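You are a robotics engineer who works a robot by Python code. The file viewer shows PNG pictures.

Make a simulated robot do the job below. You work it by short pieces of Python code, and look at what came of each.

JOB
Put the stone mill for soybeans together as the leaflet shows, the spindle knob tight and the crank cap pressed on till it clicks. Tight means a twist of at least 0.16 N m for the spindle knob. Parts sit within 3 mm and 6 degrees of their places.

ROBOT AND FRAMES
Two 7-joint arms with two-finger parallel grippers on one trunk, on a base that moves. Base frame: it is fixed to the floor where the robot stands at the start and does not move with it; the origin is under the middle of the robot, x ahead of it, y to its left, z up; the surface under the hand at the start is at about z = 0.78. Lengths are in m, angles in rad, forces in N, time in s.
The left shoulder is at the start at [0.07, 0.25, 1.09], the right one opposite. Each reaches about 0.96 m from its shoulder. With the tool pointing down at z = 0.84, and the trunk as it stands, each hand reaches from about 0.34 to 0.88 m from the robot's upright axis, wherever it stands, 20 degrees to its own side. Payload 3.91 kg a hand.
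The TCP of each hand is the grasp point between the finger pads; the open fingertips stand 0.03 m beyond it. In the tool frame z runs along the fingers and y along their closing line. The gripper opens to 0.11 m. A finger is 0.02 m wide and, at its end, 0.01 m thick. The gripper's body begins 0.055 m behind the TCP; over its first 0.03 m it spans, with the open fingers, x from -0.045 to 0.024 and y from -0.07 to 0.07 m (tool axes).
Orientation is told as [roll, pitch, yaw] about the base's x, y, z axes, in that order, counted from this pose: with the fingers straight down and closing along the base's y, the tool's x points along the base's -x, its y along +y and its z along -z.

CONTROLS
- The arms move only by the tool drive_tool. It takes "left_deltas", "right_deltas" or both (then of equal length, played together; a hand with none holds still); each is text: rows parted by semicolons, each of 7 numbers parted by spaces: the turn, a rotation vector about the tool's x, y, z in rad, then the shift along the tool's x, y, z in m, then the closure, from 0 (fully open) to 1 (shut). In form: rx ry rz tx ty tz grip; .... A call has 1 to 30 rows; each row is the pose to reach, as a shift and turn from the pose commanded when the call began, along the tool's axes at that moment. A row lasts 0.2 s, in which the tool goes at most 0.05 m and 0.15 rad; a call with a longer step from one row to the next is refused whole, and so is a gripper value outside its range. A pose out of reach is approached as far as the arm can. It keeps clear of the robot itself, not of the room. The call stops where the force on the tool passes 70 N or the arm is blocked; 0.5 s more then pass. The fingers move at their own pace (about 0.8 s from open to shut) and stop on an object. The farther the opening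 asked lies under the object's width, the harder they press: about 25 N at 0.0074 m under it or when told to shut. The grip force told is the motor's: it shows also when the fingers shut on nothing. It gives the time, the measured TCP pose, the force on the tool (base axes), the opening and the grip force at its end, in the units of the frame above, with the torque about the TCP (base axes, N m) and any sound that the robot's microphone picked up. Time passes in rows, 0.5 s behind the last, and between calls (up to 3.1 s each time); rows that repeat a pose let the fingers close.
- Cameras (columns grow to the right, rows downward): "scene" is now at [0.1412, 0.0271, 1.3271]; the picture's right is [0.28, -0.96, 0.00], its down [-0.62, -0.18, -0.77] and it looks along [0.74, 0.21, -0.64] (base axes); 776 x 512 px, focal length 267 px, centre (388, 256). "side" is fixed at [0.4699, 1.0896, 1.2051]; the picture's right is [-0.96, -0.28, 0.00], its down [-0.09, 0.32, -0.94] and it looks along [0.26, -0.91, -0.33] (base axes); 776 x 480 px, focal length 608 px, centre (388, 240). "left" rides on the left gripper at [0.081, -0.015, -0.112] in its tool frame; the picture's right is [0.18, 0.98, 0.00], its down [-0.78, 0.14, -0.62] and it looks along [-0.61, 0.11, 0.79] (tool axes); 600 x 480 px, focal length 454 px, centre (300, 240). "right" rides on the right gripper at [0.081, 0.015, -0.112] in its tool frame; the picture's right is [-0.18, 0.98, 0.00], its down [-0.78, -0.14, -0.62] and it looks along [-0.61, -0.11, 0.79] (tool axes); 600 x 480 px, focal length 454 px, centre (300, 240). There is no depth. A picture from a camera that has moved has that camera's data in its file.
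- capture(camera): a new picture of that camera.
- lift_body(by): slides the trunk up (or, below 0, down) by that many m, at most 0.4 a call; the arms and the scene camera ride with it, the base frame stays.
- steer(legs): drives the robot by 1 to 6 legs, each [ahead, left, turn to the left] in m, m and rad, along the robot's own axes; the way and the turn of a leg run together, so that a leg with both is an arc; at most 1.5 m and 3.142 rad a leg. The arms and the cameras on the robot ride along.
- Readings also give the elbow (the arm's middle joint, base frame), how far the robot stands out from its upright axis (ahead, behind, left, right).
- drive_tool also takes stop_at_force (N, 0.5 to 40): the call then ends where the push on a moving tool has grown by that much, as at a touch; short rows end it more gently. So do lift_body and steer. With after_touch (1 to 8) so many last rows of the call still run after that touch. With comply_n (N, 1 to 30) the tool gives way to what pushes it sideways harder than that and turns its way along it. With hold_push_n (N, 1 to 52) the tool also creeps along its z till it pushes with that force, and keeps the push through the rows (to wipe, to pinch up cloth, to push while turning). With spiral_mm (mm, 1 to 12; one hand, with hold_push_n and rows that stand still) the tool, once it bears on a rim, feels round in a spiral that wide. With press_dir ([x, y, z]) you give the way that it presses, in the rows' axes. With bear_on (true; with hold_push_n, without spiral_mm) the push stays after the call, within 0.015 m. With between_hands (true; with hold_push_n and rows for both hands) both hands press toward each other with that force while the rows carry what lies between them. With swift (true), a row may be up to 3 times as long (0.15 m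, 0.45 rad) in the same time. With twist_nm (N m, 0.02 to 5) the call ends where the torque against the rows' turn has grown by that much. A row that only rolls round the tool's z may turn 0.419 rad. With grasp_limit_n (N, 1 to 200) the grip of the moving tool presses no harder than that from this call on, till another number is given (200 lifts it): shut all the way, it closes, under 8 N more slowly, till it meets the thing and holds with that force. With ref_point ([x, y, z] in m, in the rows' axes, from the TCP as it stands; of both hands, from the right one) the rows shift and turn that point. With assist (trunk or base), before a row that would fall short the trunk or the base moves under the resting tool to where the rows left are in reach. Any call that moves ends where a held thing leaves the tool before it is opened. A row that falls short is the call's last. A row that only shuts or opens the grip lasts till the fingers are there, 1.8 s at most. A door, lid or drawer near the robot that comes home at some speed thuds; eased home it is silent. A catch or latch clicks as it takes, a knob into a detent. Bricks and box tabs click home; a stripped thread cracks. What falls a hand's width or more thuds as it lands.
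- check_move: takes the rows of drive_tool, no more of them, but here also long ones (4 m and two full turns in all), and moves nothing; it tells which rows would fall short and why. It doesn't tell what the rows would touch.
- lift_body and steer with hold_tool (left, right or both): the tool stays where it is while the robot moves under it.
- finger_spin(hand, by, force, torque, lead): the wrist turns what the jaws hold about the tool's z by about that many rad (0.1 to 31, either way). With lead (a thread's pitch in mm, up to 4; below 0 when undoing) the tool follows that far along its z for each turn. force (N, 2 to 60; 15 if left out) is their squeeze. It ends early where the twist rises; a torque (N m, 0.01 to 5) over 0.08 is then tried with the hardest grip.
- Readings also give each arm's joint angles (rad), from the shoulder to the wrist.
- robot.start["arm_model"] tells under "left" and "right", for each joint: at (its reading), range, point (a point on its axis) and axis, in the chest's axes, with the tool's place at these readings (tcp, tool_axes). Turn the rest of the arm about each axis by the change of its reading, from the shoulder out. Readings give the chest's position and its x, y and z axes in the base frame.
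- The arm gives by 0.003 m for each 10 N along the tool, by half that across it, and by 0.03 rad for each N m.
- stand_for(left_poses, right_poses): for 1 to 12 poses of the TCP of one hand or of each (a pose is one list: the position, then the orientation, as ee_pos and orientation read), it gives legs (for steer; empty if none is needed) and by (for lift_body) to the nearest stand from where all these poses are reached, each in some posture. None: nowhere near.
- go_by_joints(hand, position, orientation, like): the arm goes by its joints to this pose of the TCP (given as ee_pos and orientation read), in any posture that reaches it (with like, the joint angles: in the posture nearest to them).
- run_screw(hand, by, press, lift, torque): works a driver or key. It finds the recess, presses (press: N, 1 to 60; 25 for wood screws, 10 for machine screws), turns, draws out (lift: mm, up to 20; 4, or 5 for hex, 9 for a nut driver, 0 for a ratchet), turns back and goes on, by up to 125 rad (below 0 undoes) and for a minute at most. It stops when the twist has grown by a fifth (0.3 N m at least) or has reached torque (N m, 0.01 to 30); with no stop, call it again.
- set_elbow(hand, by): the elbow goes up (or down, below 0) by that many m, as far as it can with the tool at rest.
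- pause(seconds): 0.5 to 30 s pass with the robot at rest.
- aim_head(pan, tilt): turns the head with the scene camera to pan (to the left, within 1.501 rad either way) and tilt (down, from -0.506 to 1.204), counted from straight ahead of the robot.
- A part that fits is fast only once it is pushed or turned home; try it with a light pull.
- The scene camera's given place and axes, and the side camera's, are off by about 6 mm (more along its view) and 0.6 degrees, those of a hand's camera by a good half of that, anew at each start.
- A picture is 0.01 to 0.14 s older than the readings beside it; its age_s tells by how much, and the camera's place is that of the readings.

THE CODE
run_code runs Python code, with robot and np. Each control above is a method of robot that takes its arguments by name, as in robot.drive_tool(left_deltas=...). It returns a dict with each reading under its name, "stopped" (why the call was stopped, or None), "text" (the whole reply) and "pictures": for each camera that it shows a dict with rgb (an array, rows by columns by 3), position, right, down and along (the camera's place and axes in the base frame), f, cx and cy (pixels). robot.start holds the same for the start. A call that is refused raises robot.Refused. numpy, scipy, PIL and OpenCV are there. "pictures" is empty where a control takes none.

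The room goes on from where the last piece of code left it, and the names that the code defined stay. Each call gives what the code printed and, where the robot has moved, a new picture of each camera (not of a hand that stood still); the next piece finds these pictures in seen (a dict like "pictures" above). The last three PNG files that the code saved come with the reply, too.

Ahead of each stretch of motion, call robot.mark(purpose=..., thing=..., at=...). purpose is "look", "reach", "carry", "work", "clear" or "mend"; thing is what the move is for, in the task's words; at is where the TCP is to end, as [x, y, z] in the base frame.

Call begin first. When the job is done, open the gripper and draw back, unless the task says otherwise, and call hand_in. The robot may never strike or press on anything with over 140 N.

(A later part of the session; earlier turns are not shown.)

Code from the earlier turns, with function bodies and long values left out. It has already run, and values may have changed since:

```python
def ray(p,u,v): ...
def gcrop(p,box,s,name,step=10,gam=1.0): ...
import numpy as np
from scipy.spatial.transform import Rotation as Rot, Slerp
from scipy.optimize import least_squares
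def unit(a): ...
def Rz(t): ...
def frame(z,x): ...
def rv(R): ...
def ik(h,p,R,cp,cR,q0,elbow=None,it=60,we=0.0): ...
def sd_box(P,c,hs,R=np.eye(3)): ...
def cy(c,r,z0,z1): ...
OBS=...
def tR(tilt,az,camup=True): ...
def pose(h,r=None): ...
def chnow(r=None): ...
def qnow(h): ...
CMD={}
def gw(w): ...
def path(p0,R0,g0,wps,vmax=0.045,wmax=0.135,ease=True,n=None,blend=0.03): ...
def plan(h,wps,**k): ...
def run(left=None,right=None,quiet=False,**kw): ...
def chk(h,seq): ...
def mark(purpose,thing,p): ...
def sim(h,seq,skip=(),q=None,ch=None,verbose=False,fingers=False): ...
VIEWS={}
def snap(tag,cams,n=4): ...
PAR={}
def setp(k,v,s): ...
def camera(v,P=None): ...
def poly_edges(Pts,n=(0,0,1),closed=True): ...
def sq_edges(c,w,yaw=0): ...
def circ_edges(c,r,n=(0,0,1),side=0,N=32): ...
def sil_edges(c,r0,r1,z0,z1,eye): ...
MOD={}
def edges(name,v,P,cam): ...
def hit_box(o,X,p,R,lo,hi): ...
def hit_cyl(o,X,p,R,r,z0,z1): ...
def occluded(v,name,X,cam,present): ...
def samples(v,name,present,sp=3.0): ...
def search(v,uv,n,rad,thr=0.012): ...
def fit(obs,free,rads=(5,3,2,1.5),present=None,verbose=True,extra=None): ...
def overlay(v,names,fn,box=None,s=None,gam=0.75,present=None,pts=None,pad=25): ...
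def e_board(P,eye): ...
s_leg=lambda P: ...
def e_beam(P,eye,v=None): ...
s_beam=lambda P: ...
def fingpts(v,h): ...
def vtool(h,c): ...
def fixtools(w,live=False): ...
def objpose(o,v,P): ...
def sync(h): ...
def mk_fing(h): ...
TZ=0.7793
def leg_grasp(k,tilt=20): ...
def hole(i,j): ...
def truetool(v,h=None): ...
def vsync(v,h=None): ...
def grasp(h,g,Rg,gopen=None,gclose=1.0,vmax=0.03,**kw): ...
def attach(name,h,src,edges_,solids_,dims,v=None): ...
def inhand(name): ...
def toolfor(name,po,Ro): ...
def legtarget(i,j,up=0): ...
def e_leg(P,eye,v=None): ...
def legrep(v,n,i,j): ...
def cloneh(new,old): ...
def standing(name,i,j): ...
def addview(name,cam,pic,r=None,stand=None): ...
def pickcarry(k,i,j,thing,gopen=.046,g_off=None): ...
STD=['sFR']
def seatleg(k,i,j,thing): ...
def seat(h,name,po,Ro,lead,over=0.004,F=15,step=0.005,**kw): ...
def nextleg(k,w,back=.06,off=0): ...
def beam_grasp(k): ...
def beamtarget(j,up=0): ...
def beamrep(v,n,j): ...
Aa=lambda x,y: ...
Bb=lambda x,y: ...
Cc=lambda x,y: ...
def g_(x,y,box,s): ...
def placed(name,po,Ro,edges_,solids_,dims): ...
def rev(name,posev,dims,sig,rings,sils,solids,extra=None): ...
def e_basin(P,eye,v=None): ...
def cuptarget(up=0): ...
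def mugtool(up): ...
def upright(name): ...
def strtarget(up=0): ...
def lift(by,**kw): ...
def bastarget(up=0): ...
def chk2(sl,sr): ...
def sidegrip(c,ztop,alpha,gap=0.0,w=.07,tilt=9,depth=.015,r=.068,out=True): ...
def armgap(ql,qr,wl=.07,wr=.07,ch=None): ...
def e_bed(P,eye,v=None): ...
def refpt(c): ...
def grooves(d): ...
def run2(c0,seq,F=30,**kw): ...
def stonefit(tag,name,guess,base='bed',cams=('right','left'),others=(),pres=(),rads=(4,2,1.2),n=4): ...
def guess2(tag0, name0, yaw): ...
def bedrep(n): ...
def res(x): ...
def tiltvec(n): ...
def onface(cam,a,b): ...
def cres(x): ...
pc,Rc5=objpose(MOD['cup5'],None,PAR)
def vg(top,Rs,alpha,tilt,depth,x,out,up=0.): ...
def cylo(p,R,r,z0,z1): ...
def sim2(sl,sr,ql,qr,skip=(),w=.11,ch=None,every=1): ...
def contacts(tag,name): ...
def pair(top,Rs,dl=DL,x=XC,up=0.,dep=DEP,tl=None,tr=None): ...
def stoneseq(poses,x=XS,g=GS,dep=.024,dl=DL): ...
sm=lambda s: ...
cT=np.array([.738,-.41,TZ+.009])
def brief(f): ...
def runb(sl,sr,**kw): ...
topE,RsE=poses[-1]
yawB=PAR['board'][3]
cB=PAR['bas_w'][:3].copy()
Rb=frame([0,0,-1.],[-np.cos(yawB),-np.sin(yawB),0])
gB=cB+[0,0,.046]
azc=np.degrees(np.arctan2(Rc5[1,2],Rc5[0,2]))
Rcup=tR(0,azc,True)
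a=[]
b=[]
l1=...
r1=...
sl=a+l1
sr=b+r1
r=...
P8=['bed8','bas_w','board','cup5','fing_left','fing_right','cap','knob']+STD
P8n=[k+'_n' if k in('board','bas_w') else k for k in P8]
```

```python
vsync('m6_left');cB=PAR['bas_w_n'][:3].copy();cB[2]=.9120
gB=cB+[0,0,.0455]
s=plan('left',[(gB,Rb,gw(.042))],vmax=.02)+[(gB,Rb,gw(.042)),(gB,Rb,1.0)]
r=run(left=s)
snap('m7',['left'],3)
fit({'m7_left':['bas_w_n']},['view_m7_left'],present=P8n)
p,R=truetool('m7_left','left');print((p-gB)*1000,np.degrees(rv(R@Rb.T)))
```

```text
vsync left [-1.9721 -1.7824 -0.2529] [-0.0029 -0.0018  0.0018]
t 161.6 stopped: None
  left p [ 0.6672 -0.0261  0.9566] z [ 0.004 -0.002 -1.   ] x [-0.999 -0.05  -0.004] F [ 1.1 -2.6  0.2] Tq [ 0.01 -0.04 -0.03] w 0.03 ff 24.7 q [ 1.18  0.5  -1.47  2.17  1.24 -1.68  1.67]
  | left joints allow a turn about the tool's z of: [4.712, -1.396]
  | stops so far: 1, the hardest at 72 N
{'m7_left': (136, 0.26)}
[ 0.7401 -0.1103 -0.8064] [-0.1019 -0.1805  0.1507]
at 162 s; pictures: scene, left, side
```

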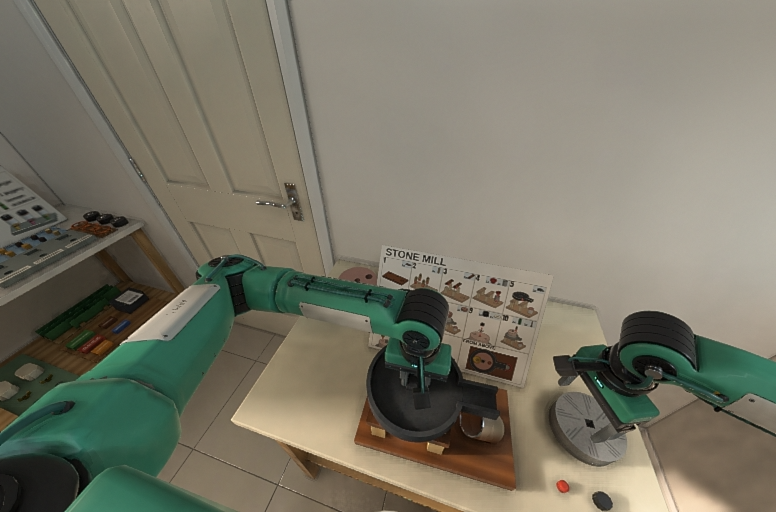

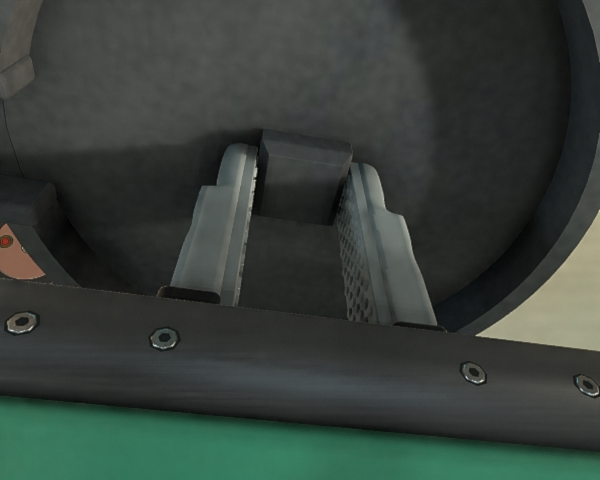

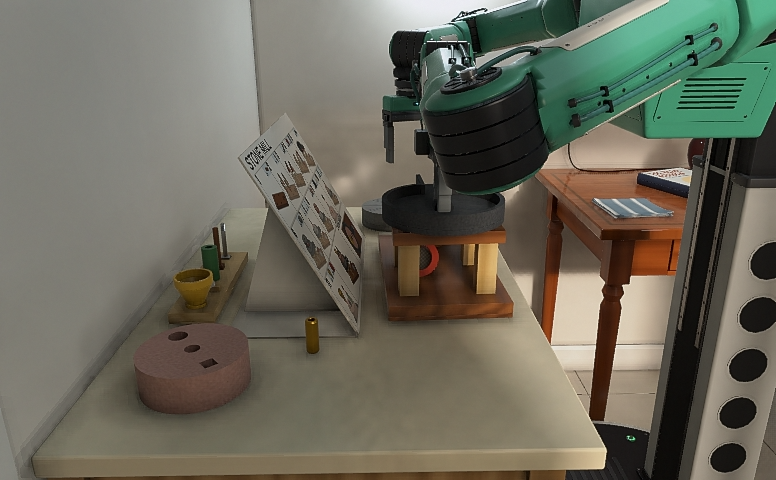

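```python
CMD_BAS=(CMD['left'][0].copy(),CMD['left'][1].copy());MEAS_BAS=pose('left')
p0,R0=CMD['left']
s=[(p0+[0,0,z],R0,1.0) for z in(.003,.007,.012,.018,.024,.028)]
r=run(left=s,stop_at_force=22)
```

```text
t 163.4 stopped: None
  left p [ 0.6644 -0.0255  0.9845] z [ 0.003  0.004 -1.   ] x [-0.999 -0.051 -0.003] F [ -0.    0.2 -14.5] Tq [ 0.22 -0.    0.  ] w 0.03 ff 25.5 q [ 1.22  0.49 -1.43  2.18  1.3  -1.73  1.69]
  | left joints allow a turn about the tool's z of: [4.712, -1.396]
  | stops so far: 1, the hardest at 72 N
at 163 s; pictures: scene, left, side
```

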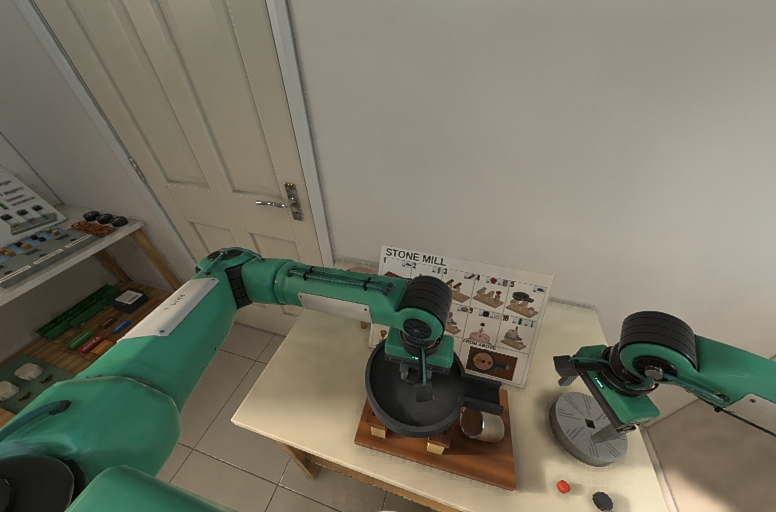

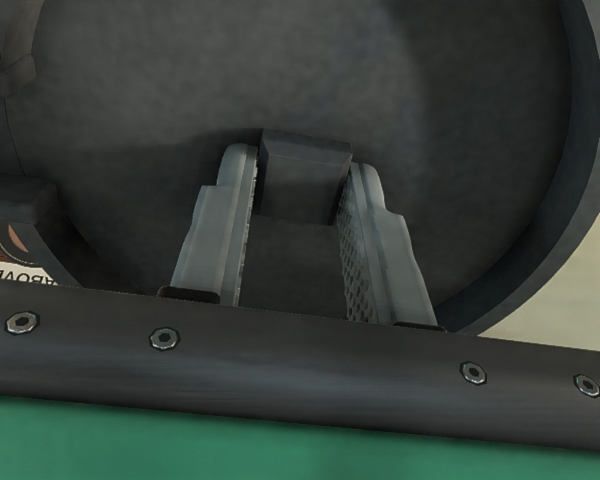

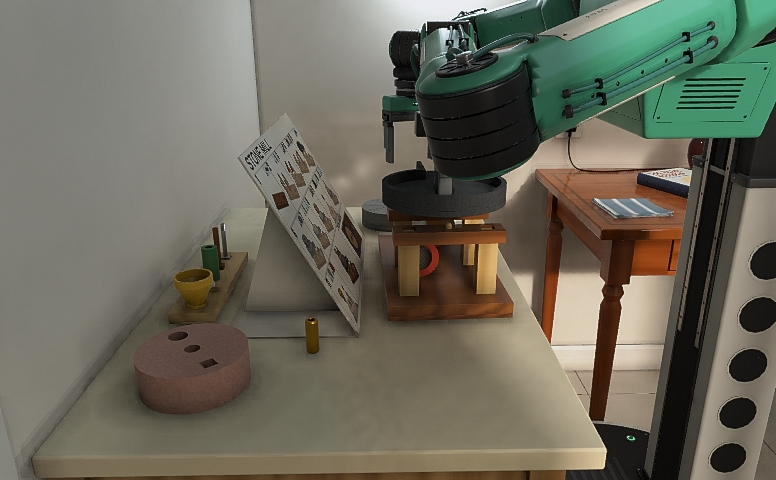

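```python
setp('cup6',PAR['cup5'],[.004]*3+[1e-4,.08,.08]);MOD['cup6']=dict(MOD['cup'],pose='cup6')
P9=[k for k in P8n if k not in('cup5',)]+['cup6']
fit({'m6_scene':['cup6']},['cup6'],rads=(3,2,1.5),present=P9)
overlay('m6_scene',['cup6'],'a.png',present=P9,box=(440,380,530,460))
pc,Rc5=objpose(MOD['cup6'],None,PAR);print(pc,Rc5[:,2],np.degrees(np.arccos(Rc5[2,2])))
OBS['cup']=cylo(pc,Rc5,.0294,0,.075);OBS_basin=OBS.pop('basin')
azc=np.degrees(np.arctan2(Rc5[1,2],Rc5[0,2]));Rcup=tR(0,azc,True)
gC=pc+Rc5[:,2]*.048+[0,0,.012]
p0,R0=CMD['left'];pT=np.array([.675,.27,TZ+.0455])
sl=plan('left',[(np.array([.672,.20,p0[2]+.002]),R0,1),(np.array([.675,.27,p0[2]-.03]),R0,1),(pT+[0,0,.006],R0,1)],vmax=.03,blend=.04)
sr=plan('right',[(np.array([.69,-.30,.965]),Rcup,gw(.085)),(gC+[0,0,.075],Rcup,gw(.085))],n=len(sl))
print(len(sl));sim2(sl,sr,qnow('left'),qnow('right'),w=.085);chk2(sl,sr)
for a,b in zip(sl,sr):print(a[0],b[0])
```

```text
cup6 [ 0.6779 -0.2035  0.8128 -0.     -0.793  -0.3783] +- [ 2.4  1.2  3.6  0.1 21.5 31.6]
{'m6_scene': (162, 0.58)}
a.png m6_scene box (440, 380, 530, 460) scale 8.000
[ 0.6779 -0.2035  0.8128] [-0.3315  0.6949  0.6382] 50.3419365180086
17
L (0.0208, 'table', 'fing', 16) R (0.0257, 'frame', 'fing', 16) gap (0.14, 'body', 'cam', 0) ik 0.0002 [ 0.94  1.22 -1.5   2.08  1.11 -1.22  0.98] [ 1.18  0.59 -1.54  2.18 -1.94  1.6  -0.44]
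check2: every row is in reach
[ 0.6647 -0.0183  0.9856] [ 0.6988 -0.3265  0.9694]
[0.6654 0.0016 0.9858] [ 0.6964 -0.3192  0.9682]
[0.6663 0.0301 0.986 ] [ 0.6932 -0.3086  0.9662]
[0.6673 0.0586 0.9863] [ 0.6904 -0.298   0.9637]
[0.6682 0.0871 0.9865] [ 0.6876 -0.2874  0.9613]
[0.6692 0.1156 0.9868] [ 0.6851 -0.2768  0.9587]
[0.6701 0.1442 0.987 ] [ 0.6827 -0.2662  0.956 ]
[0.6711 0.1725 0.9865] [ 0.6804 -0.2555  0.9532]
[0.6721 0.2001 0.9824] [ 0.6781 -0.2449  0.9503]
[0.6732 0.2269 0.9745] [ 0.6758 -0.2343  0.9475]
[0.6741 0.2491 0.9609] [ 0.6735 -0.2236  0.9447]
[0.6747 0.2634 0.9415] [ 0.6712 -0.213   0.9418]
[0.675  0.2698 0.9171] [ 0.6689 -0.2024  0.939 ]
[0.675  0.27   0.8887] [ 0.6666 -0.1918  0.9362]
[0.675  0.27   0.8602] [ 0.6643 -0.1811  0.9333]
[0.675  0.27   0.8402] [ 0.6627 -0.1737  0.9313]
[0.675  0.27   0.8308] [ 0.662  -0.1702  0.9304]
at 163 s; pictures: scene, side, a.png
```

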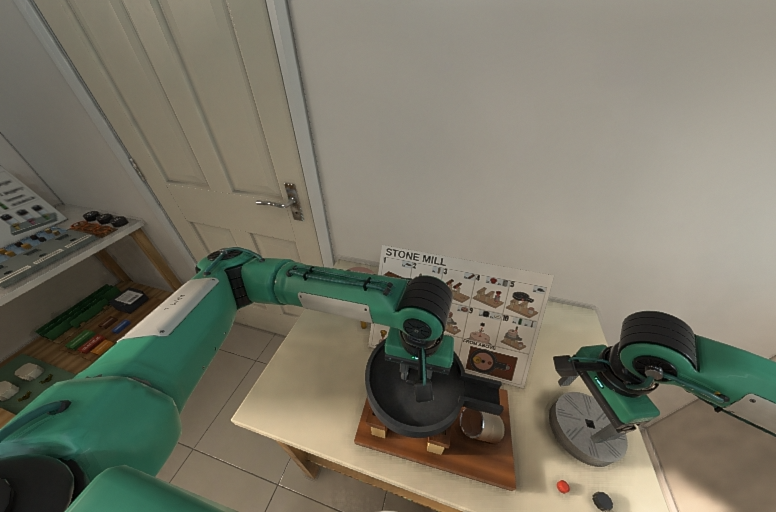

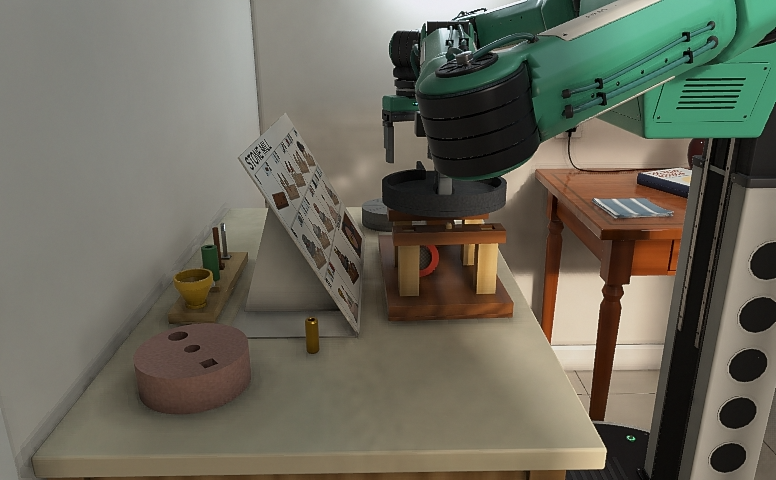

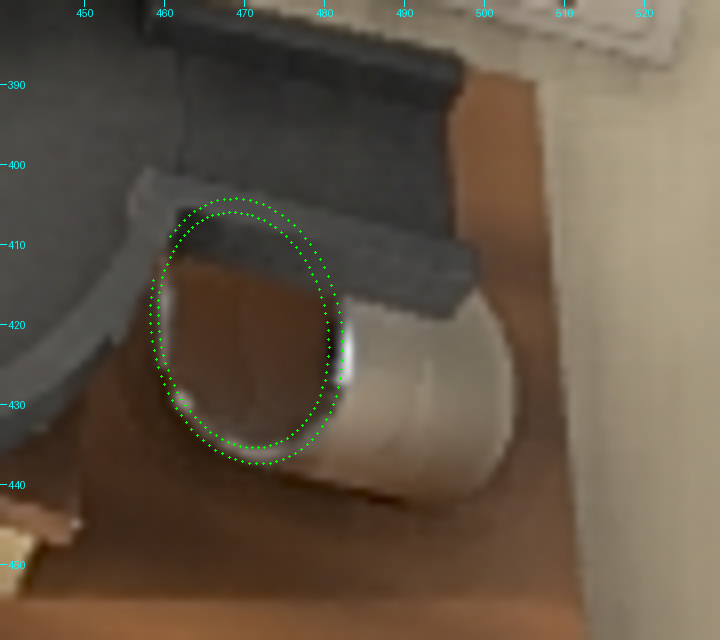

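```python
mark('mend','basin',pT)
r=run(left=sl,right=sr)
if not r['stopped']:
    r=run(left=[(pT+[0,0,z],R0,1) for z in(.003,0,-.002)],stop_at_force=8)
snap('m8',['right','scene','left'],5)
gcrop(VIEWS['m8_scene']['rgb'],(350,360,530,490),7,'a.png',gam=.7)
```

```text
t 168.0 stopped: None
  left p [0.6765 0.2718 0.8297] z [ 0.003 -0.002 -1.   ] x [-0.999 -0.048 -0.003] F [ -0.4  -0.5 -14.8] Tq [ 0.21 -0.03  0.  ] w 0.03 ff 25.1 q [ 0.95  1.23 -1.52  2.09  1.1  -1.23  0.99]
  right p [ 0.6631 -0.1709  0.9293] z [-0.001  0.004 -1.   ] x [-0.427  0.904  0.004] F [ 0.5 -0.8  0.2] Tq [ 0.01 -0.   -0.01] w 0.0849 ff 0.0 q [ 1.18  0.61 -1.53  2.2  -1.94  1.6  -0.43]
  | left joints allow a turn about the tool's z of: [4.014, -2.094]
  | right joints allow a turn about the tool's z of: [3.665, -2.618]
  | stops so far: 1, the hardest at 72 N
t 168.9 stopped: None
  left p [0.6765 0.2725 0.8256] z [ 0.004 -0.007 -1.   ] x [-0.999 -0.049 -0.004] F [-1.3  1.8 -9.6] Tq [ 0.01  0.01 -0.02] w 0.03 ff 24.9 q [ 0.94  1.22 -1.52  2.08  1.1  -1.21  0.98]
  | left joints allow a turn about the tool's z of: [4.014, -2.094]
  | stops so far: 1, the hardest at 72 N
at 169 s; pictures: scene, right, left, side, a.png
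```

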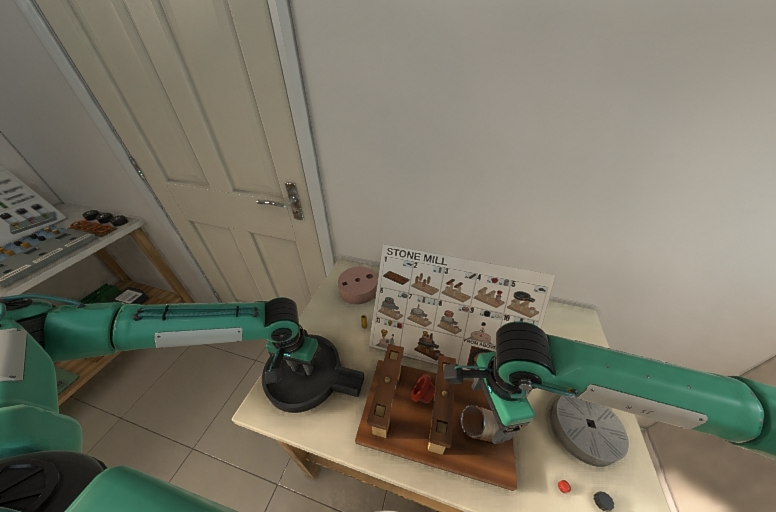

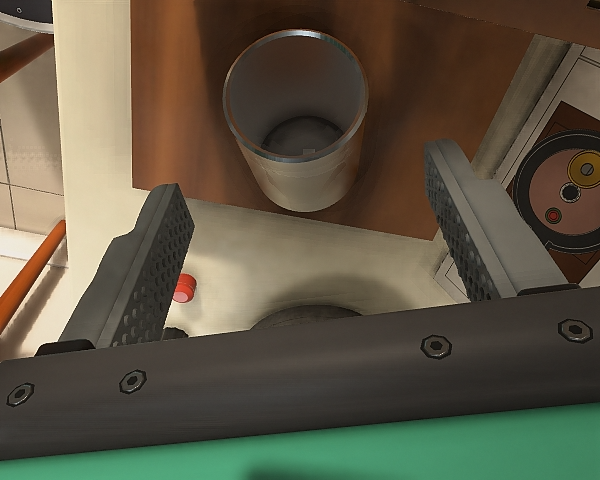

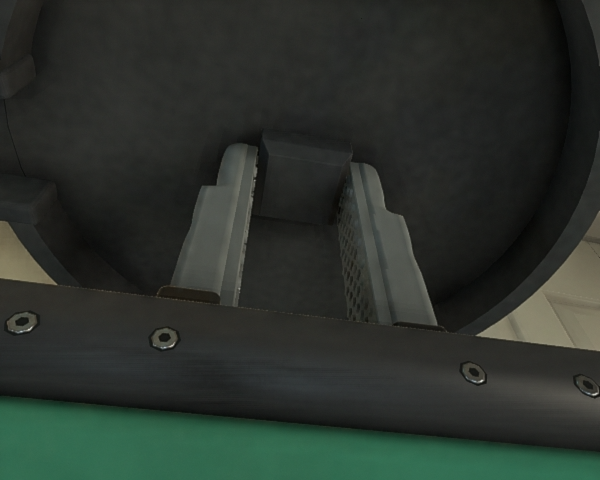

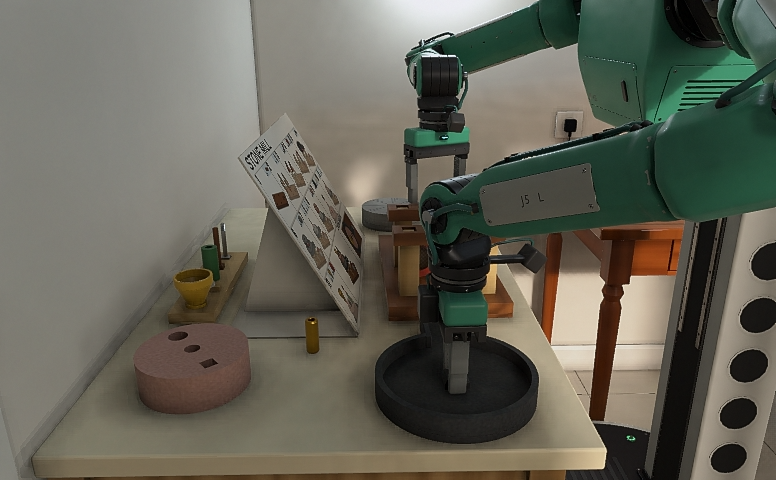

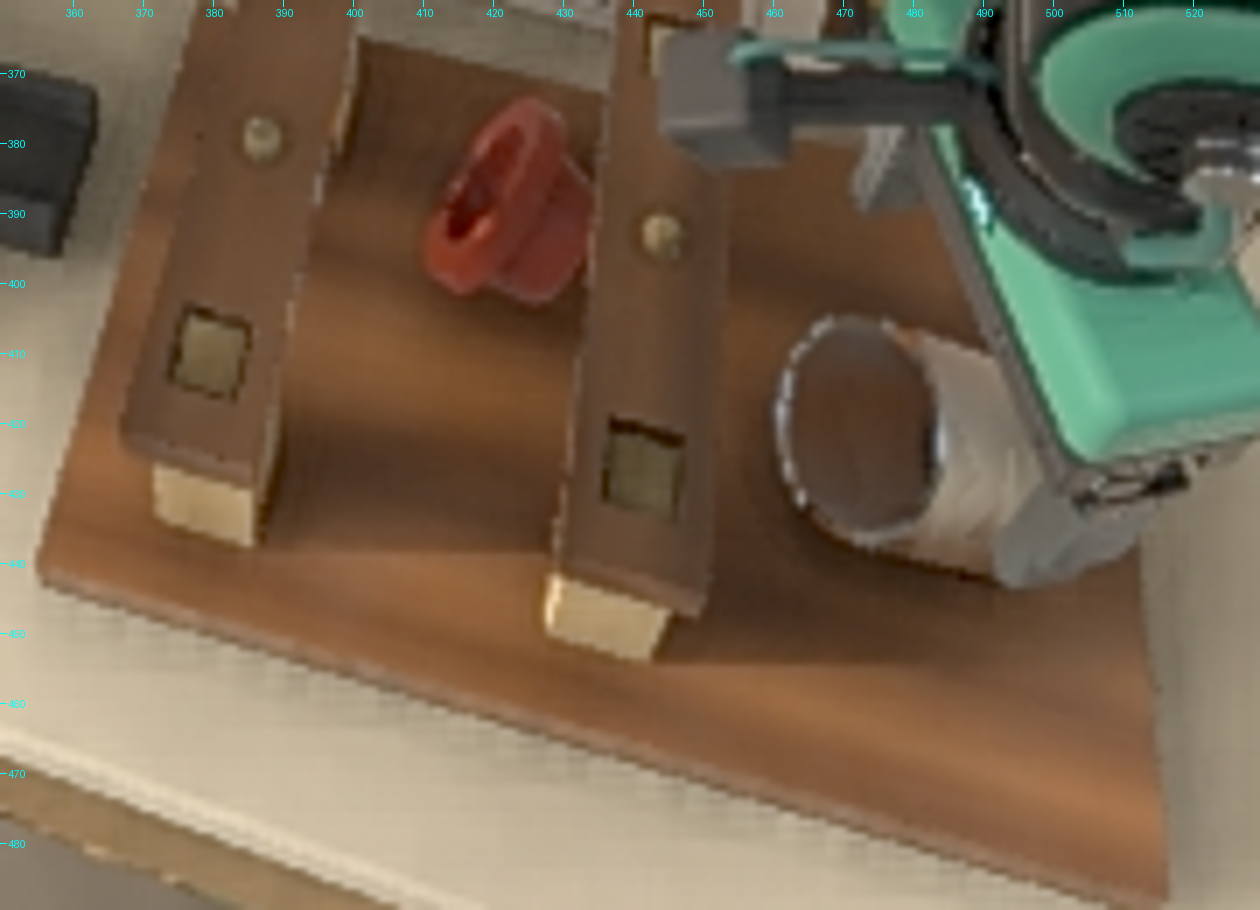

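```python
P9=['bed8','board','cup6','fing_right','cap','knob']+STD
setp('cup6',PAR['cup6'],[.004]*3+[1e-4,.08,.08])
fit({'m8_scene':['board','pbR','pbL','bed8'],'m8_right':['board','cap']},['view_m8_scene','view_m8_right'],rads=(5,3,2,1.5),present=P9)
fit({'m8_scene':['cup6','board','pbR','pbL','bed8'],'m8_right':['cup6','board','cap']},['cup6','view_m8_scene','view_m8_right'],rads=(8,5,3,2,1.5),present=P9)
pc,Rc5=objpose(MOD['cup6'],None,PAR);print(pc,Rc5[:,2],np.degrees(np.arccos(Rc5[2,2])))
# strainer: origin at the cone's bottom, axis toward the flange
ns=unit(np.array([0,.89,.455]));fl=np.array([.699,-.038,.8365]);tv=tiltvec(ns)
setp('str6',np.r_[fl-ns*.031,0,tv[:2]],[.006]*3+[1e-4,.15,.15]);MOD['str6']=dict(MOD['strainer'],pose='str6');P9+=['str6']
fit({'m8_scene':['str6'],'m6_side':['str6']},['str6'],rads=(5,3,2,1.5),present=P9)
ps,Rs6=objpose(MOD['str6'],None,PAR);print(ps,Rs6[:,2],np.degrees(np.arccos(Rs6[2,2])),ps+Rs6[:,2]*.0287)
overlay('m8_scene',['cup6','str6'],'a.png',present=P9,box=(400,360,520,450))
overlay('m8_right',['cup6','board'],'b.png',present=P9,box=(120,0,540,260))
```

```text
{'m8_scene': (452, 0.16), 'm8_right': (90, 0.18)}
cup6 [ 0.6767 -0.2017  0.8109  0.     -0.7371 -0.3451] +- [ 0.6  0.5  0.9  0.1  9.6 10.5]
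{'m8_scene': (632, 0.24), 'm8_right': (234, 0.31)}
[ 0.6767 -0.2017  0.8109] [-0.3083  0.6584  0.6867] 46.63187395523237
str6 [ 0.6949 -0.063   0.8261 -0.     -1.1378  0.2329] +- [ 0.6  0.5  0.7  0.1 19.4 22.2]
{'m8_scene': (113, 0.21), 'm6_side': (45, 0.19)}
[ 0.6949 -0.063   0.8261] [0.184  0.8987 0.3981] 66.54117818929802 [ 0.7002 -0.0372  0.8375]
a.png m8_scene box (400, 360, 520, 450) scale 8.000
b.png m8_right box (120, 0, 540, 260) scale 3.095
at 169 s; pictures: a.png, b.png
```

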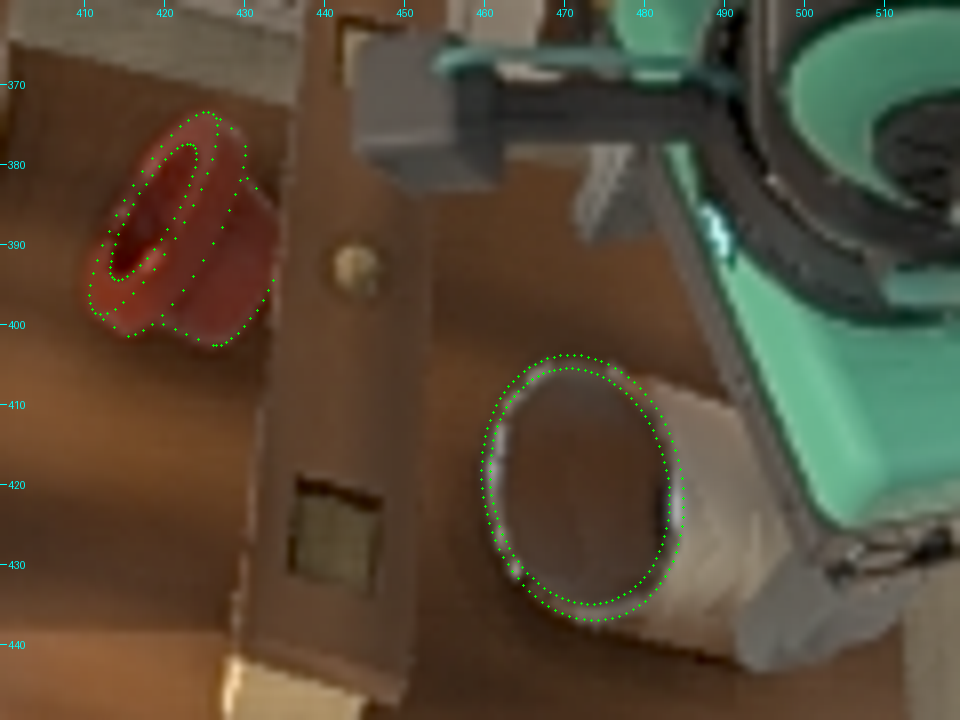

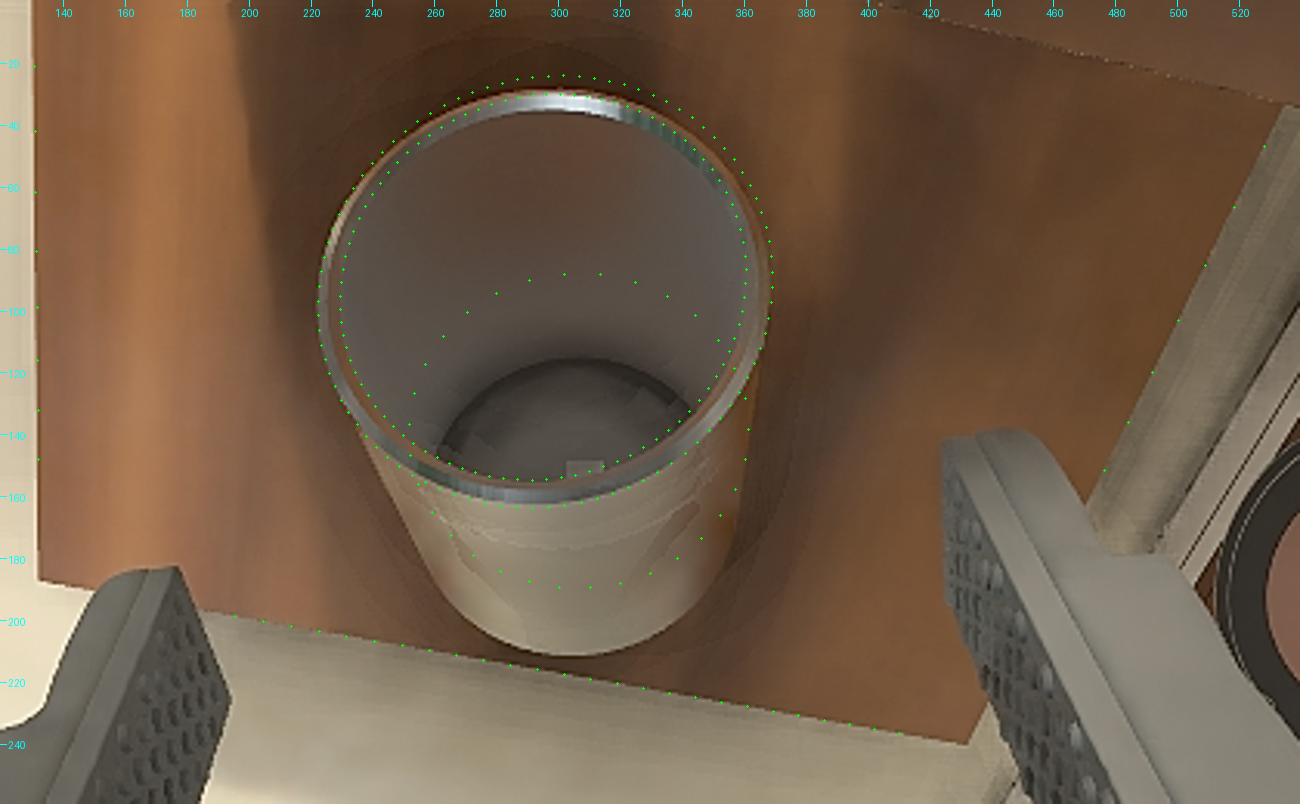

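```python
cR=camera('m8_right');cS=camera('m8_scene')
mo=[(cR,222.5,97),(cR,299,28.3),(cR,368,92),(cR,292,162),(cR,243,49),(cR,348,46),(cR,346,140),(cR,242,143),(cS,460,419),(cS,485,421),(cS,473,437.3),(cS,471,404.3)]
si=[(cR,240,150),(cR,258,186),(cR,364.5,120),(cR,358,165),(cS,480,438.7),(cS,490,441.5),(cS,485,408.3)]
bo=[(cR,300,211),(cR,275,205),(cR,335,200)]
def cres(x):
    b=x[:3];n=Rot.from_rotvec([x[3],x[4],0]).as_matrix()[:,2];out=[]
    for pts,h_ in((mo,.0745),(bo,.0005)):
        m=b+n*h_
        for c_,a_,b_ in pts:
            d=ray(c_,a_,b_);o=c_['position'];p=o+d*((m-o)@n)/(d@n);out.append((np.linalg.norm(p-m)-.0294)*(1 if c_ is cR else .3))
    for c_,a_,b_ in si:
        d=ray(c_,a_,b_);o=c_['position'];k=unit(np.cross(d,n));out.append((abs((o-b)@k)-.0294)*(1 if c_ is cR else .3))
    return np.array(out)
s=least_squares(cres,np.r_[pc,PAR['cup6'][4:]]);print(s.x,np.round(s.fun*1000,1))
PAR['cup6'][:]=np.r_[s.x[:3],0,s.x[3:]]
pc,Rc5=objpose(MOD['cup6'],None,PAR);n=Rc5[:,2];dn=unit(np.array([0,0,-1.])+n*n[2]);print(pc,n,np.degrees(np.arccos(n[2])),pc+dn*.0294,pc-dn*.0294,cuptarget())
```

```text
[ 0.6729 -0.2067  0.8111 -0.8065 -0.2862] [-0.3 -0.4 -0.1  0.   0.1  0.2 -0.3  0.   0.4  0.3  0.   0.1 -0.3  0.7 -0.7  0.2 -0.   0.   0.6 -0.3 -0.3  0.2]
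[ 0.6729 -0.2067  0.8111] [-0.2526  0.7116  0.6556] 49.034170073992115 [ 0.6665 -0.1885  0.7889] [ 0.6794 -0.2249  0.8333] [ 0.6717 -0.1974  0.8069]
at 169 s; pictures: none, as the robot has not moved
```

```python
vsync('m8_right')
azc=np.degrees(np.arctan2(n[1],n[0]));Rcup=tR(0,azc,True);gC=pc+n*.05+[0,0,.010]
OBS['cup']=cylo(pc,Rc5,.0294,0,.075)
s=plan('right',[(gC,Rcup,gw(.078))],vmax=.03)+[(gC,Rcup,gw(.078)),(gC,Rcup,gw(.054))]
sim('right',s[:-1],fingers=True)
tv=np.r_[PAR['cup6'][4:6],0];ct=cuptarget();s2=[]
for f_,zl in((0,.797),(0.03,.808),(.15,.813),(.3,.814),(.45,.814),(.6,.814),(.75,.814),(.88,.814),(.96,.8135),(1,.813)):
    D=Rot.from_rotvec(-tv*f_).as_matrix();n_=D@n;b_=pc+(ct-pc)*f_;b_[2]=zl+.0294*np.hypot(*n_[:2])
    s2.append((b_+D@(gC-pc),D@Rcup,gw(.054)))
sim('right',s+s2,fingers=True,skip=('cup',));chk('right',s+s2)
```

```text
vsync right [-0.1777 -1.783  -0.9553] [ 0.0039  0.0012 -0.0054]
sim right rows 6 worst (0.0095, 'cup', 'fing', 4) ikerr 0.0002 q [ 1.07  0.6  -1.61  2.1  -2.1   1.51 -0.38]
sim right rows 17 worst (0.0149, 'board', 'fing', 4) ikerr 0.0002 q [ 0.81  0.93 -1.32  1.95 -1.31  0.95 -1.23]
check right : every row is in reach
at 169 s; pictures: scene, side
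```

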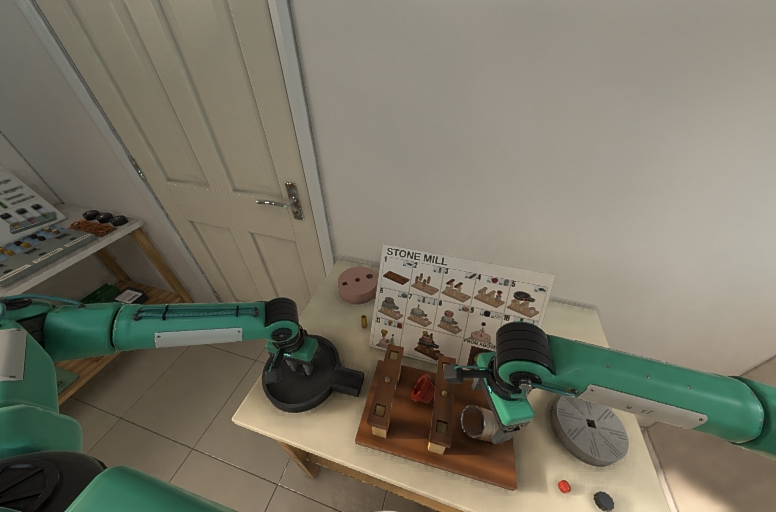

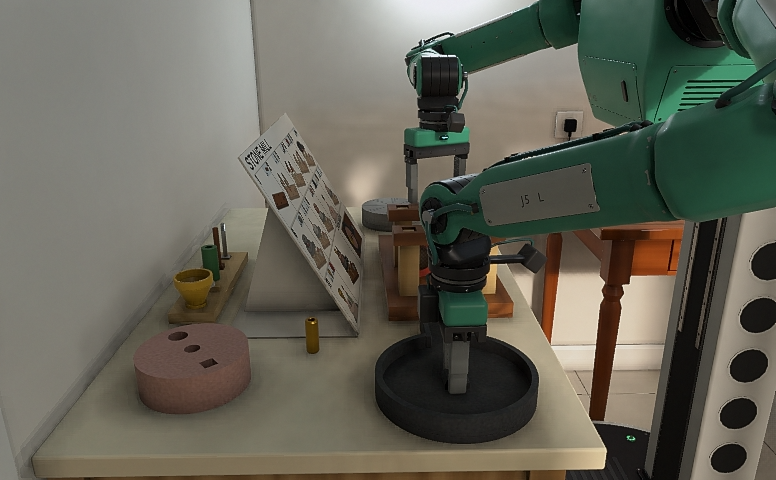

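```python
g=gw(.050);s[-1]=(gC,Rcup,g);s2=[(a,b,g) for a,b,_ in s2]
mark('mend','cup',s2[-1][0])
r=run(right=s)
if not r['stopped'] and .054<r['right_grip_width']<.061:
    CMD['right']=(gC,Rcup);attach('h_cup','right',(pc,Rc5),MOD['cup']['edges'],MOD['cup']['solids'],MOD['cup']['dims'])
    r=run(right=s2)
    snap('m9',['right','scene'],4)
    P9=['bed8','board','h_cup','fing_right','cap','knob','str6']+STD
    overlay('m9_right',['h_cup','board'],'a.png',present=P9,box=(100,0,520,340))
```

```text
t 170.8 stopped: None
  right p [ 0.6605 -0.1693  0.8538] z [ 0.004 -0.003 -1.   ] x [-0.334  0.943 -0.004] F [ 0.5 -0.3  0.4] Tq [-0.02  0.04 -0.02] w 0.0587 ff 20.8 q [ 1.06  0.6  -1.61  2.11 -2.11  1.51 -0.37]
  | right joints allow a turn about the tool's z of: [3.84, -2.793]
  | stops so far: 1, the hardest at 72 N
t 173.3 stopped: None
  right p [ 0.6743 -0.2021  0.8696] z [-0.254  0.712 -0.655] x [-0.223  0.616  0.756] F [-0.7  0.  -0.7] Tq [ 0.01  0.02 -0.02] w 0.0587 ff 20.3 q [ 0.8   0.93 -1.32  1.95 -1.32  0.95 -1.24]
  | right joints allow a turn about the tool's z of: [5.061, -1.745]
  | stops so far: 1, the hardest at 72 N
Traceback (most recent call last):
  File "code106", line 9, in <module>
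    overlay('m9_right',['h_cup','board'],'a.png',present=P9,box=(100,0,520,340))
    ~~~~~~~^^^^^^^^^^^^^^^^^^^^^^^^^^^^^^^^^^^^^^^^^^^^^^^^^^^^^^^^^^^^^^^^^^^^^
TypeError: <lambda>() takes 2 positional arguments but 3 were given
at 173 s; pictures: scene, right, side
```

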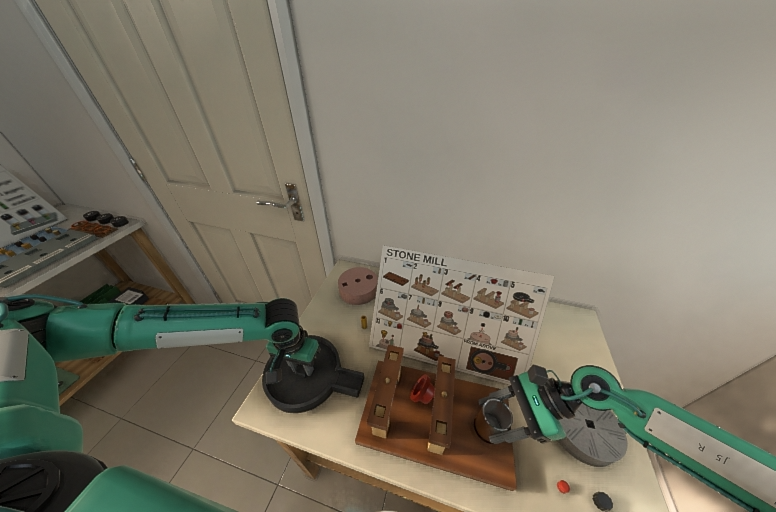

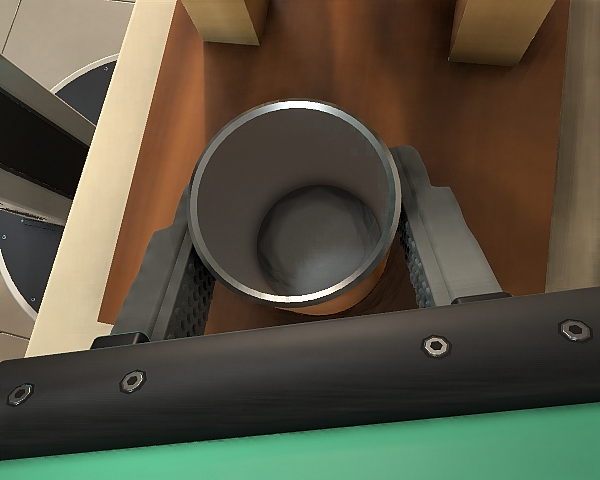

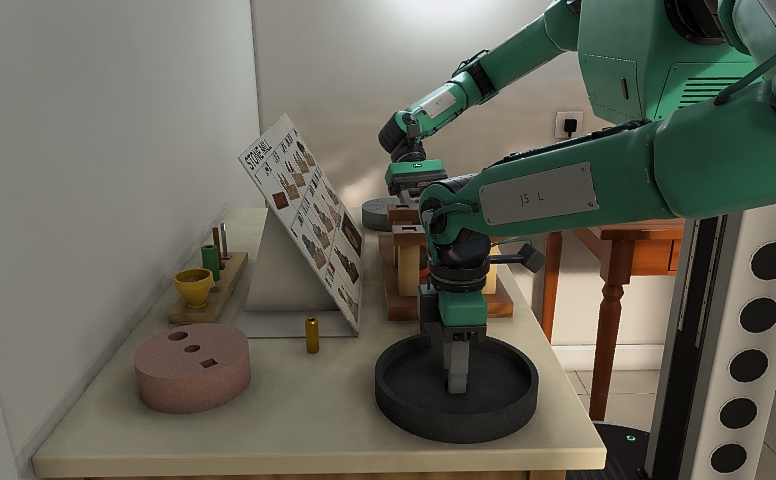

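```python
MOD['h_cup']['edges']=MOD['h_mug3']['edges'];MOD['h_cup']['solids']=MOD['h_mug3']['solids']
fit({'m9_right':['h_cup','board','sFR','sNR'],'m9_scene':['board','pbR','pbL','bed8']},['h_cup','view_m9_right','view_m9_scene'],rads=(5,3,2,1.5),present=P9)
overlay('m9_right',['h_cup','board','sFR','sNR'],'a.png',present=P9,box=(80,0,580,340))
po,Ro=objpose(MOD['h_cup'],'m9_right',PAR);print(po-cuptarget(),Ro[:,2],PAR['view_m9_right'])
```

```text
h_cup [-0.0377  0.0004  0.0432  0.0053 -0.0026 -0.    ] +- [ 0.1  0.1  0.2  2.2  2.2 20. ]
{'m9_right': (282, 0.2), 'm9_scene': (483, 0.18)}
a.png m9_right box (80, 0, 580, 340) scale 2.600
[ 0.0007 -0.0003  0.0063] [-0.0058 -0.0057  1.    ] [-0.0006  0.0002  0.0012 -0.001   0.0008 -0.0024]
at 173 s; pictures: a.png
```

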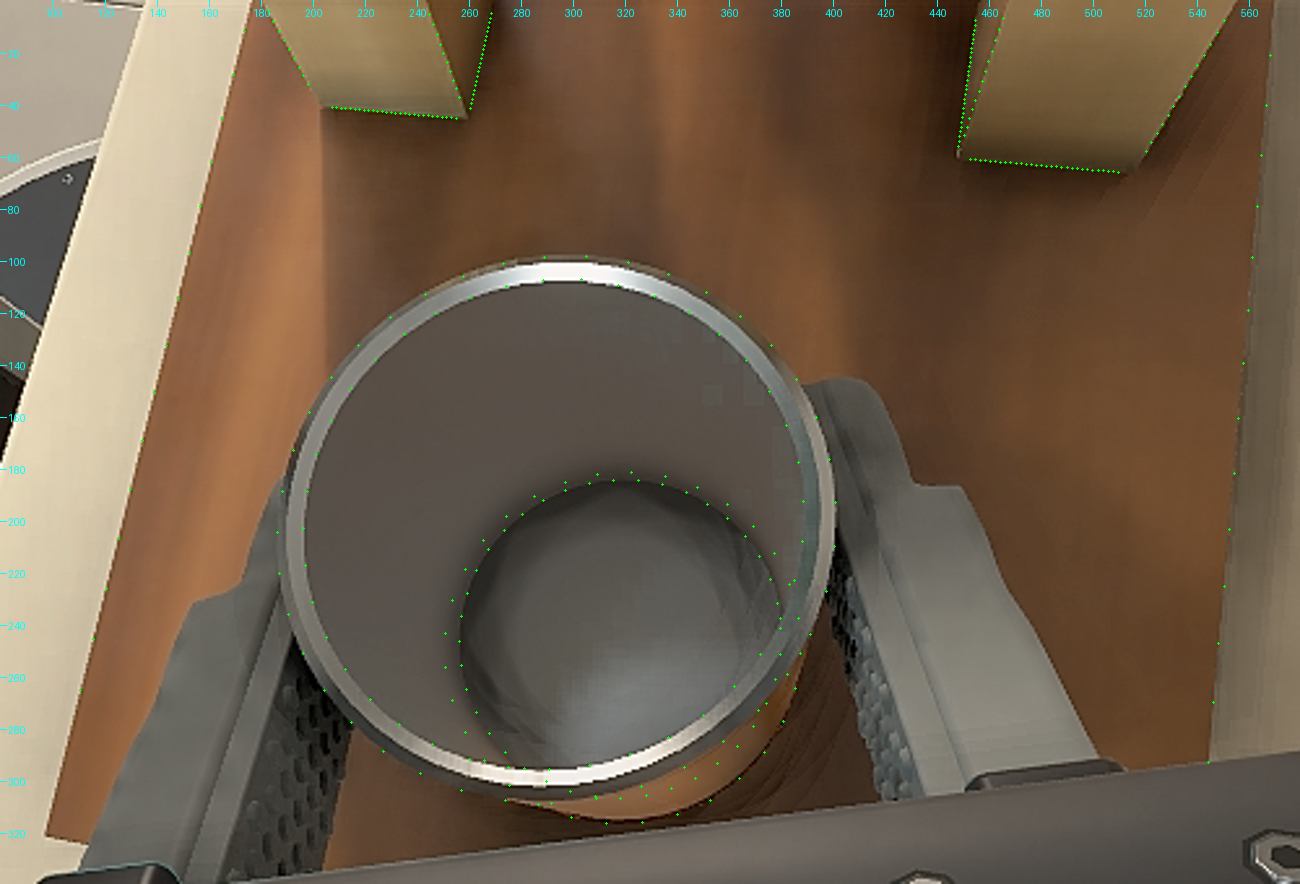

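```python
vsync('m9_right')
r=seat('right','h_cup',cuptarget()-[0,0,.0177],upright('h_cup'),lead=.021,over=.002,F=6)
```

```text
vsync right [0.1219 0.0139 0.085 ] [ 0.0005 -0.0036  0.0038]
t 175.2 stopped: stopped in row 6 (right hand): the force on the tool changed by as much as was asked; the commanded pose now lies on the row's line, as far along as the tool got
  right p [ 0.6754 -0.2037  0.8476] z [-0.26   0.71  -0.655] x [-0.216  0.618  0.756] F [ 0.1 -0.7 -0.1] Tq [-0.02 -0.04 -0.03] w 0.0587 ff 20.2 q [ 0.77  0.91 -1.33  1.91 -1.33  0.94 -1.27]
  | right joints allow a turn about the tool's z of: [5.236, -1.745]
  | stops so far: 1, the hardest at 72 N
  | stopped in row 6 (right hand): the force on the tool changed by as much as was asked; the commanded pose now lies on the row's line, as far along as the tool got
  off seat mm [0.4253 0.0802 3.7535] deg [ 0.1795  0.3089 -0.1735]
at 175 s; pictures: scene, right, side
```

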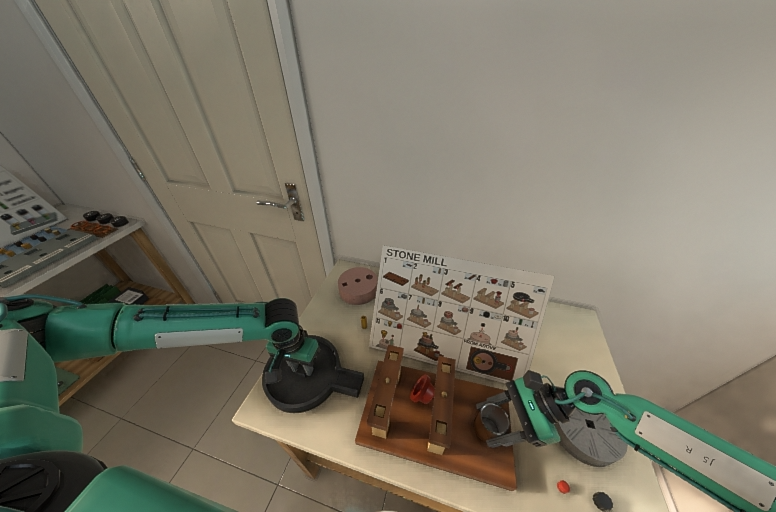

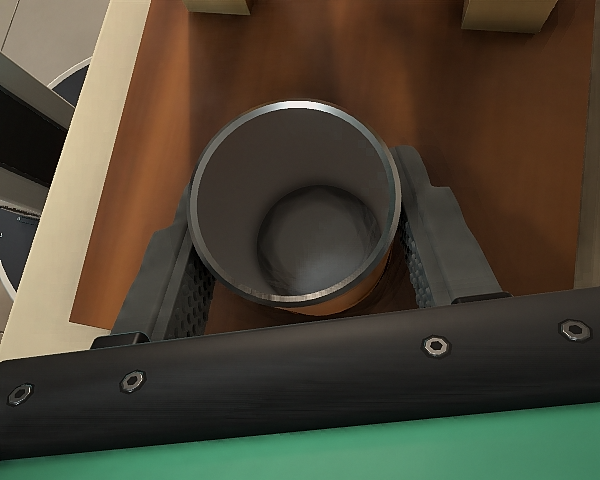

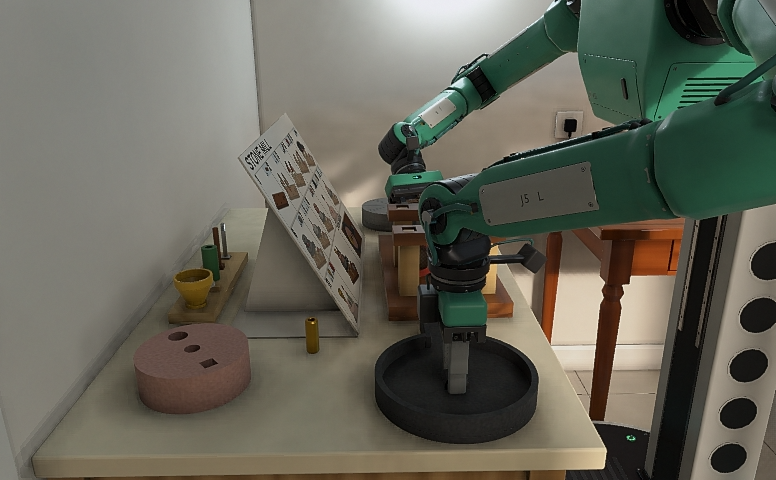

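```python
def boxo(p,R,hs): return lambda P:sd_box((P-p)@R,np.zeros(3),hs)
OBS_frame=OBS.pop('frame',None) or OBS_frame
for k in('pbR','pbL'):
    OBS[k]=boxo(PAR[k][:3]-[0,0,.0097],Rz(PAR[k][3]),[.0848,.019,.0097]);OBS['peg'+k]=cy(PAR[k][:2],.006,.912,.924)
OBS['cup']=cy(cuptarget()[:2],.0294,.789,.8645)
ps,Rs6=objpose(MOD['str6'],None,PAR);ns=Rs6[:,2];fl=ps+ns*.0287;azs=np.degrees(np.arctan2(ns[1],ns[0]))
for t in(4,8,12,16):
    Rst=tR(-t,azs,True);gS=fl-Rst[:,2]*.020
    s=path(*CMD['right'],0,[(gS+[0,0,.12],Rst,gw(.08)),(gS,Rst,gw(.08))]);print(t,gS,end=' ');sim('right',s[-4:],fingers=True,q=ik('right',*s[-4][:2],*chnow(),qnow('right'))[0])
```

```text
4 [ 0.7005 -0.0359  0.8575] sim right rows 4 worst (0.0058, 'pbR', 'body', 3) ikerr 0.0001 q [ 1.13  0.21 -1.62  1.75 -2.01  1.58  0.2 ]
8 [ 0.7008 -0.0345  0.8573] sim right rows 4 worst (0.0044, 'pbL', 'body', 3) ikerr 0.0002 q [ 1.14  0.17 -1.64  1.71 -1.98  1.64  0.21]
12 [ 0.701  -0.0332  0.8571] sim right rows 4 worst (-0.0005, 'pbL', 'body', 3) ikerr 0.0000 q [ 1.15  0.13 -1.65  1.67 -1.96  1.69  0.21]
16 [ 0.7013 -0.0318  0.8567] sim right rows 4 worst (-0.0053, 'pbL', 'body', 3) ikerr 0.0000 q [ 1.16  0.09 -1.67  1.63 -1.93  1.74  0.21]
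at 175 s; pictures: none, as the robot has not moved
```

```python
Rst=tR(-6,azs,True);gS=fl-Rst[:,2]*.022
p0,R0=CMD['right']
s=[(p0,R0,gw(.078))]+path(p0,R0,gw(.078),[(p0+[0.004,-.012,.06],R0,gw(.08)),(np.array([.69,-.15,.985]),tR(20,92,True),gw(.082)),(gS+[0,-.005,.125],Rst,gw(.084)),(gS+[0,0,.06],Rst,gw(.084))],vmax=.04)
sim('right',s,fingers=True);t_=chk('right',s)
sim2([CMD['left']+(1,) if 'left' in CMD else pose('left')+(1,)]*len(s),s,qnow('left'),qnow('right'),w=.084)
mark('mend','strainer',gS)
r=run(right=s)
snap('n1',['right','scene'],4)
setp('cup7',np.r_[cuptarget()[:2],.7892],[.002,.002,.002]);MOD['cup7']=dict(MOD['h_cup'],pose='cup7');MOD['cup7'].pop('hand');MOD['cup7'].pop('R0')
P9=['bed8','board','cup7','fing_right','cap','knob','str6']+STD
fit({'n1_right':['str6','pbR','sFR','sNR','board'],'n1_scene':['board','pbL','bed8','cup7'],'m8_scene':['str6'],'m6_side':['str6']},['str6','cup7','view_n1_right','view_n1_scene'],rads=(8,5,3,2,1.5),present=P9)
overlay('n1_right',['str6','pbR','sFR','sNR','board','cup7'],'a.png',present=P9,box=(0,0,600,340))
```

```text
sim right rows 15 worst (0.0055, 'pbR', 'fing', 13) ikerr 0.0002 q [ 1.26  0.19 -1.62  1.8  -1.86  1.64  0.26]
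check right : every row is in reach
L (0.0128, 'table', 'fing', 0) R (0.0055, 'pbR', 'fing', 13) gap (0.146, 'wrist', 'cam', 14) ik 0.0002 [ 0.94  1.21 -1.52  2.06  1.09 -1.21  0.98] [ 1.26  0.19 -1.62  1.8  -1.86  1.64  0.26]
t 179.2 stopped: None
  right p [ 0.7002 -0.0342  0.9162] z [-0.018 -0.109 -0.994] x [ 0.201  0.973 -0.111] F [-1.  -0.4  0.4] Tq [-0.04  0.02  0.  ] w 0.0838 ff 0.0 q [ 1.25  0.19 -1.61  1.81 -1.88  1.66  0.27]
  | right joints allow a turn about the tool's z of: [2.793, -3.316]
  | stops so far: 1, the hardest at 72 N
str6 [ 0.6951 -0.0625  0.8259  0.     -1.1066  0.2299] +- [ 0.3  0.2  0.4  0.1  6.1 10.3]
cup7 [ 0.6714 -0.1988  0.7896] +- [0.8 0.6 1.7]
{'n1_right': (286, 0.2), 'n1_scene': (560, 0.17), 'm8_scene': (110, 0.27), 'm6_side': (44, 0.28)}
a.png n1_right box (0, 0, 600, 340) scale 2.167
at 179 s; pictures: scene, right, side, a.png
```

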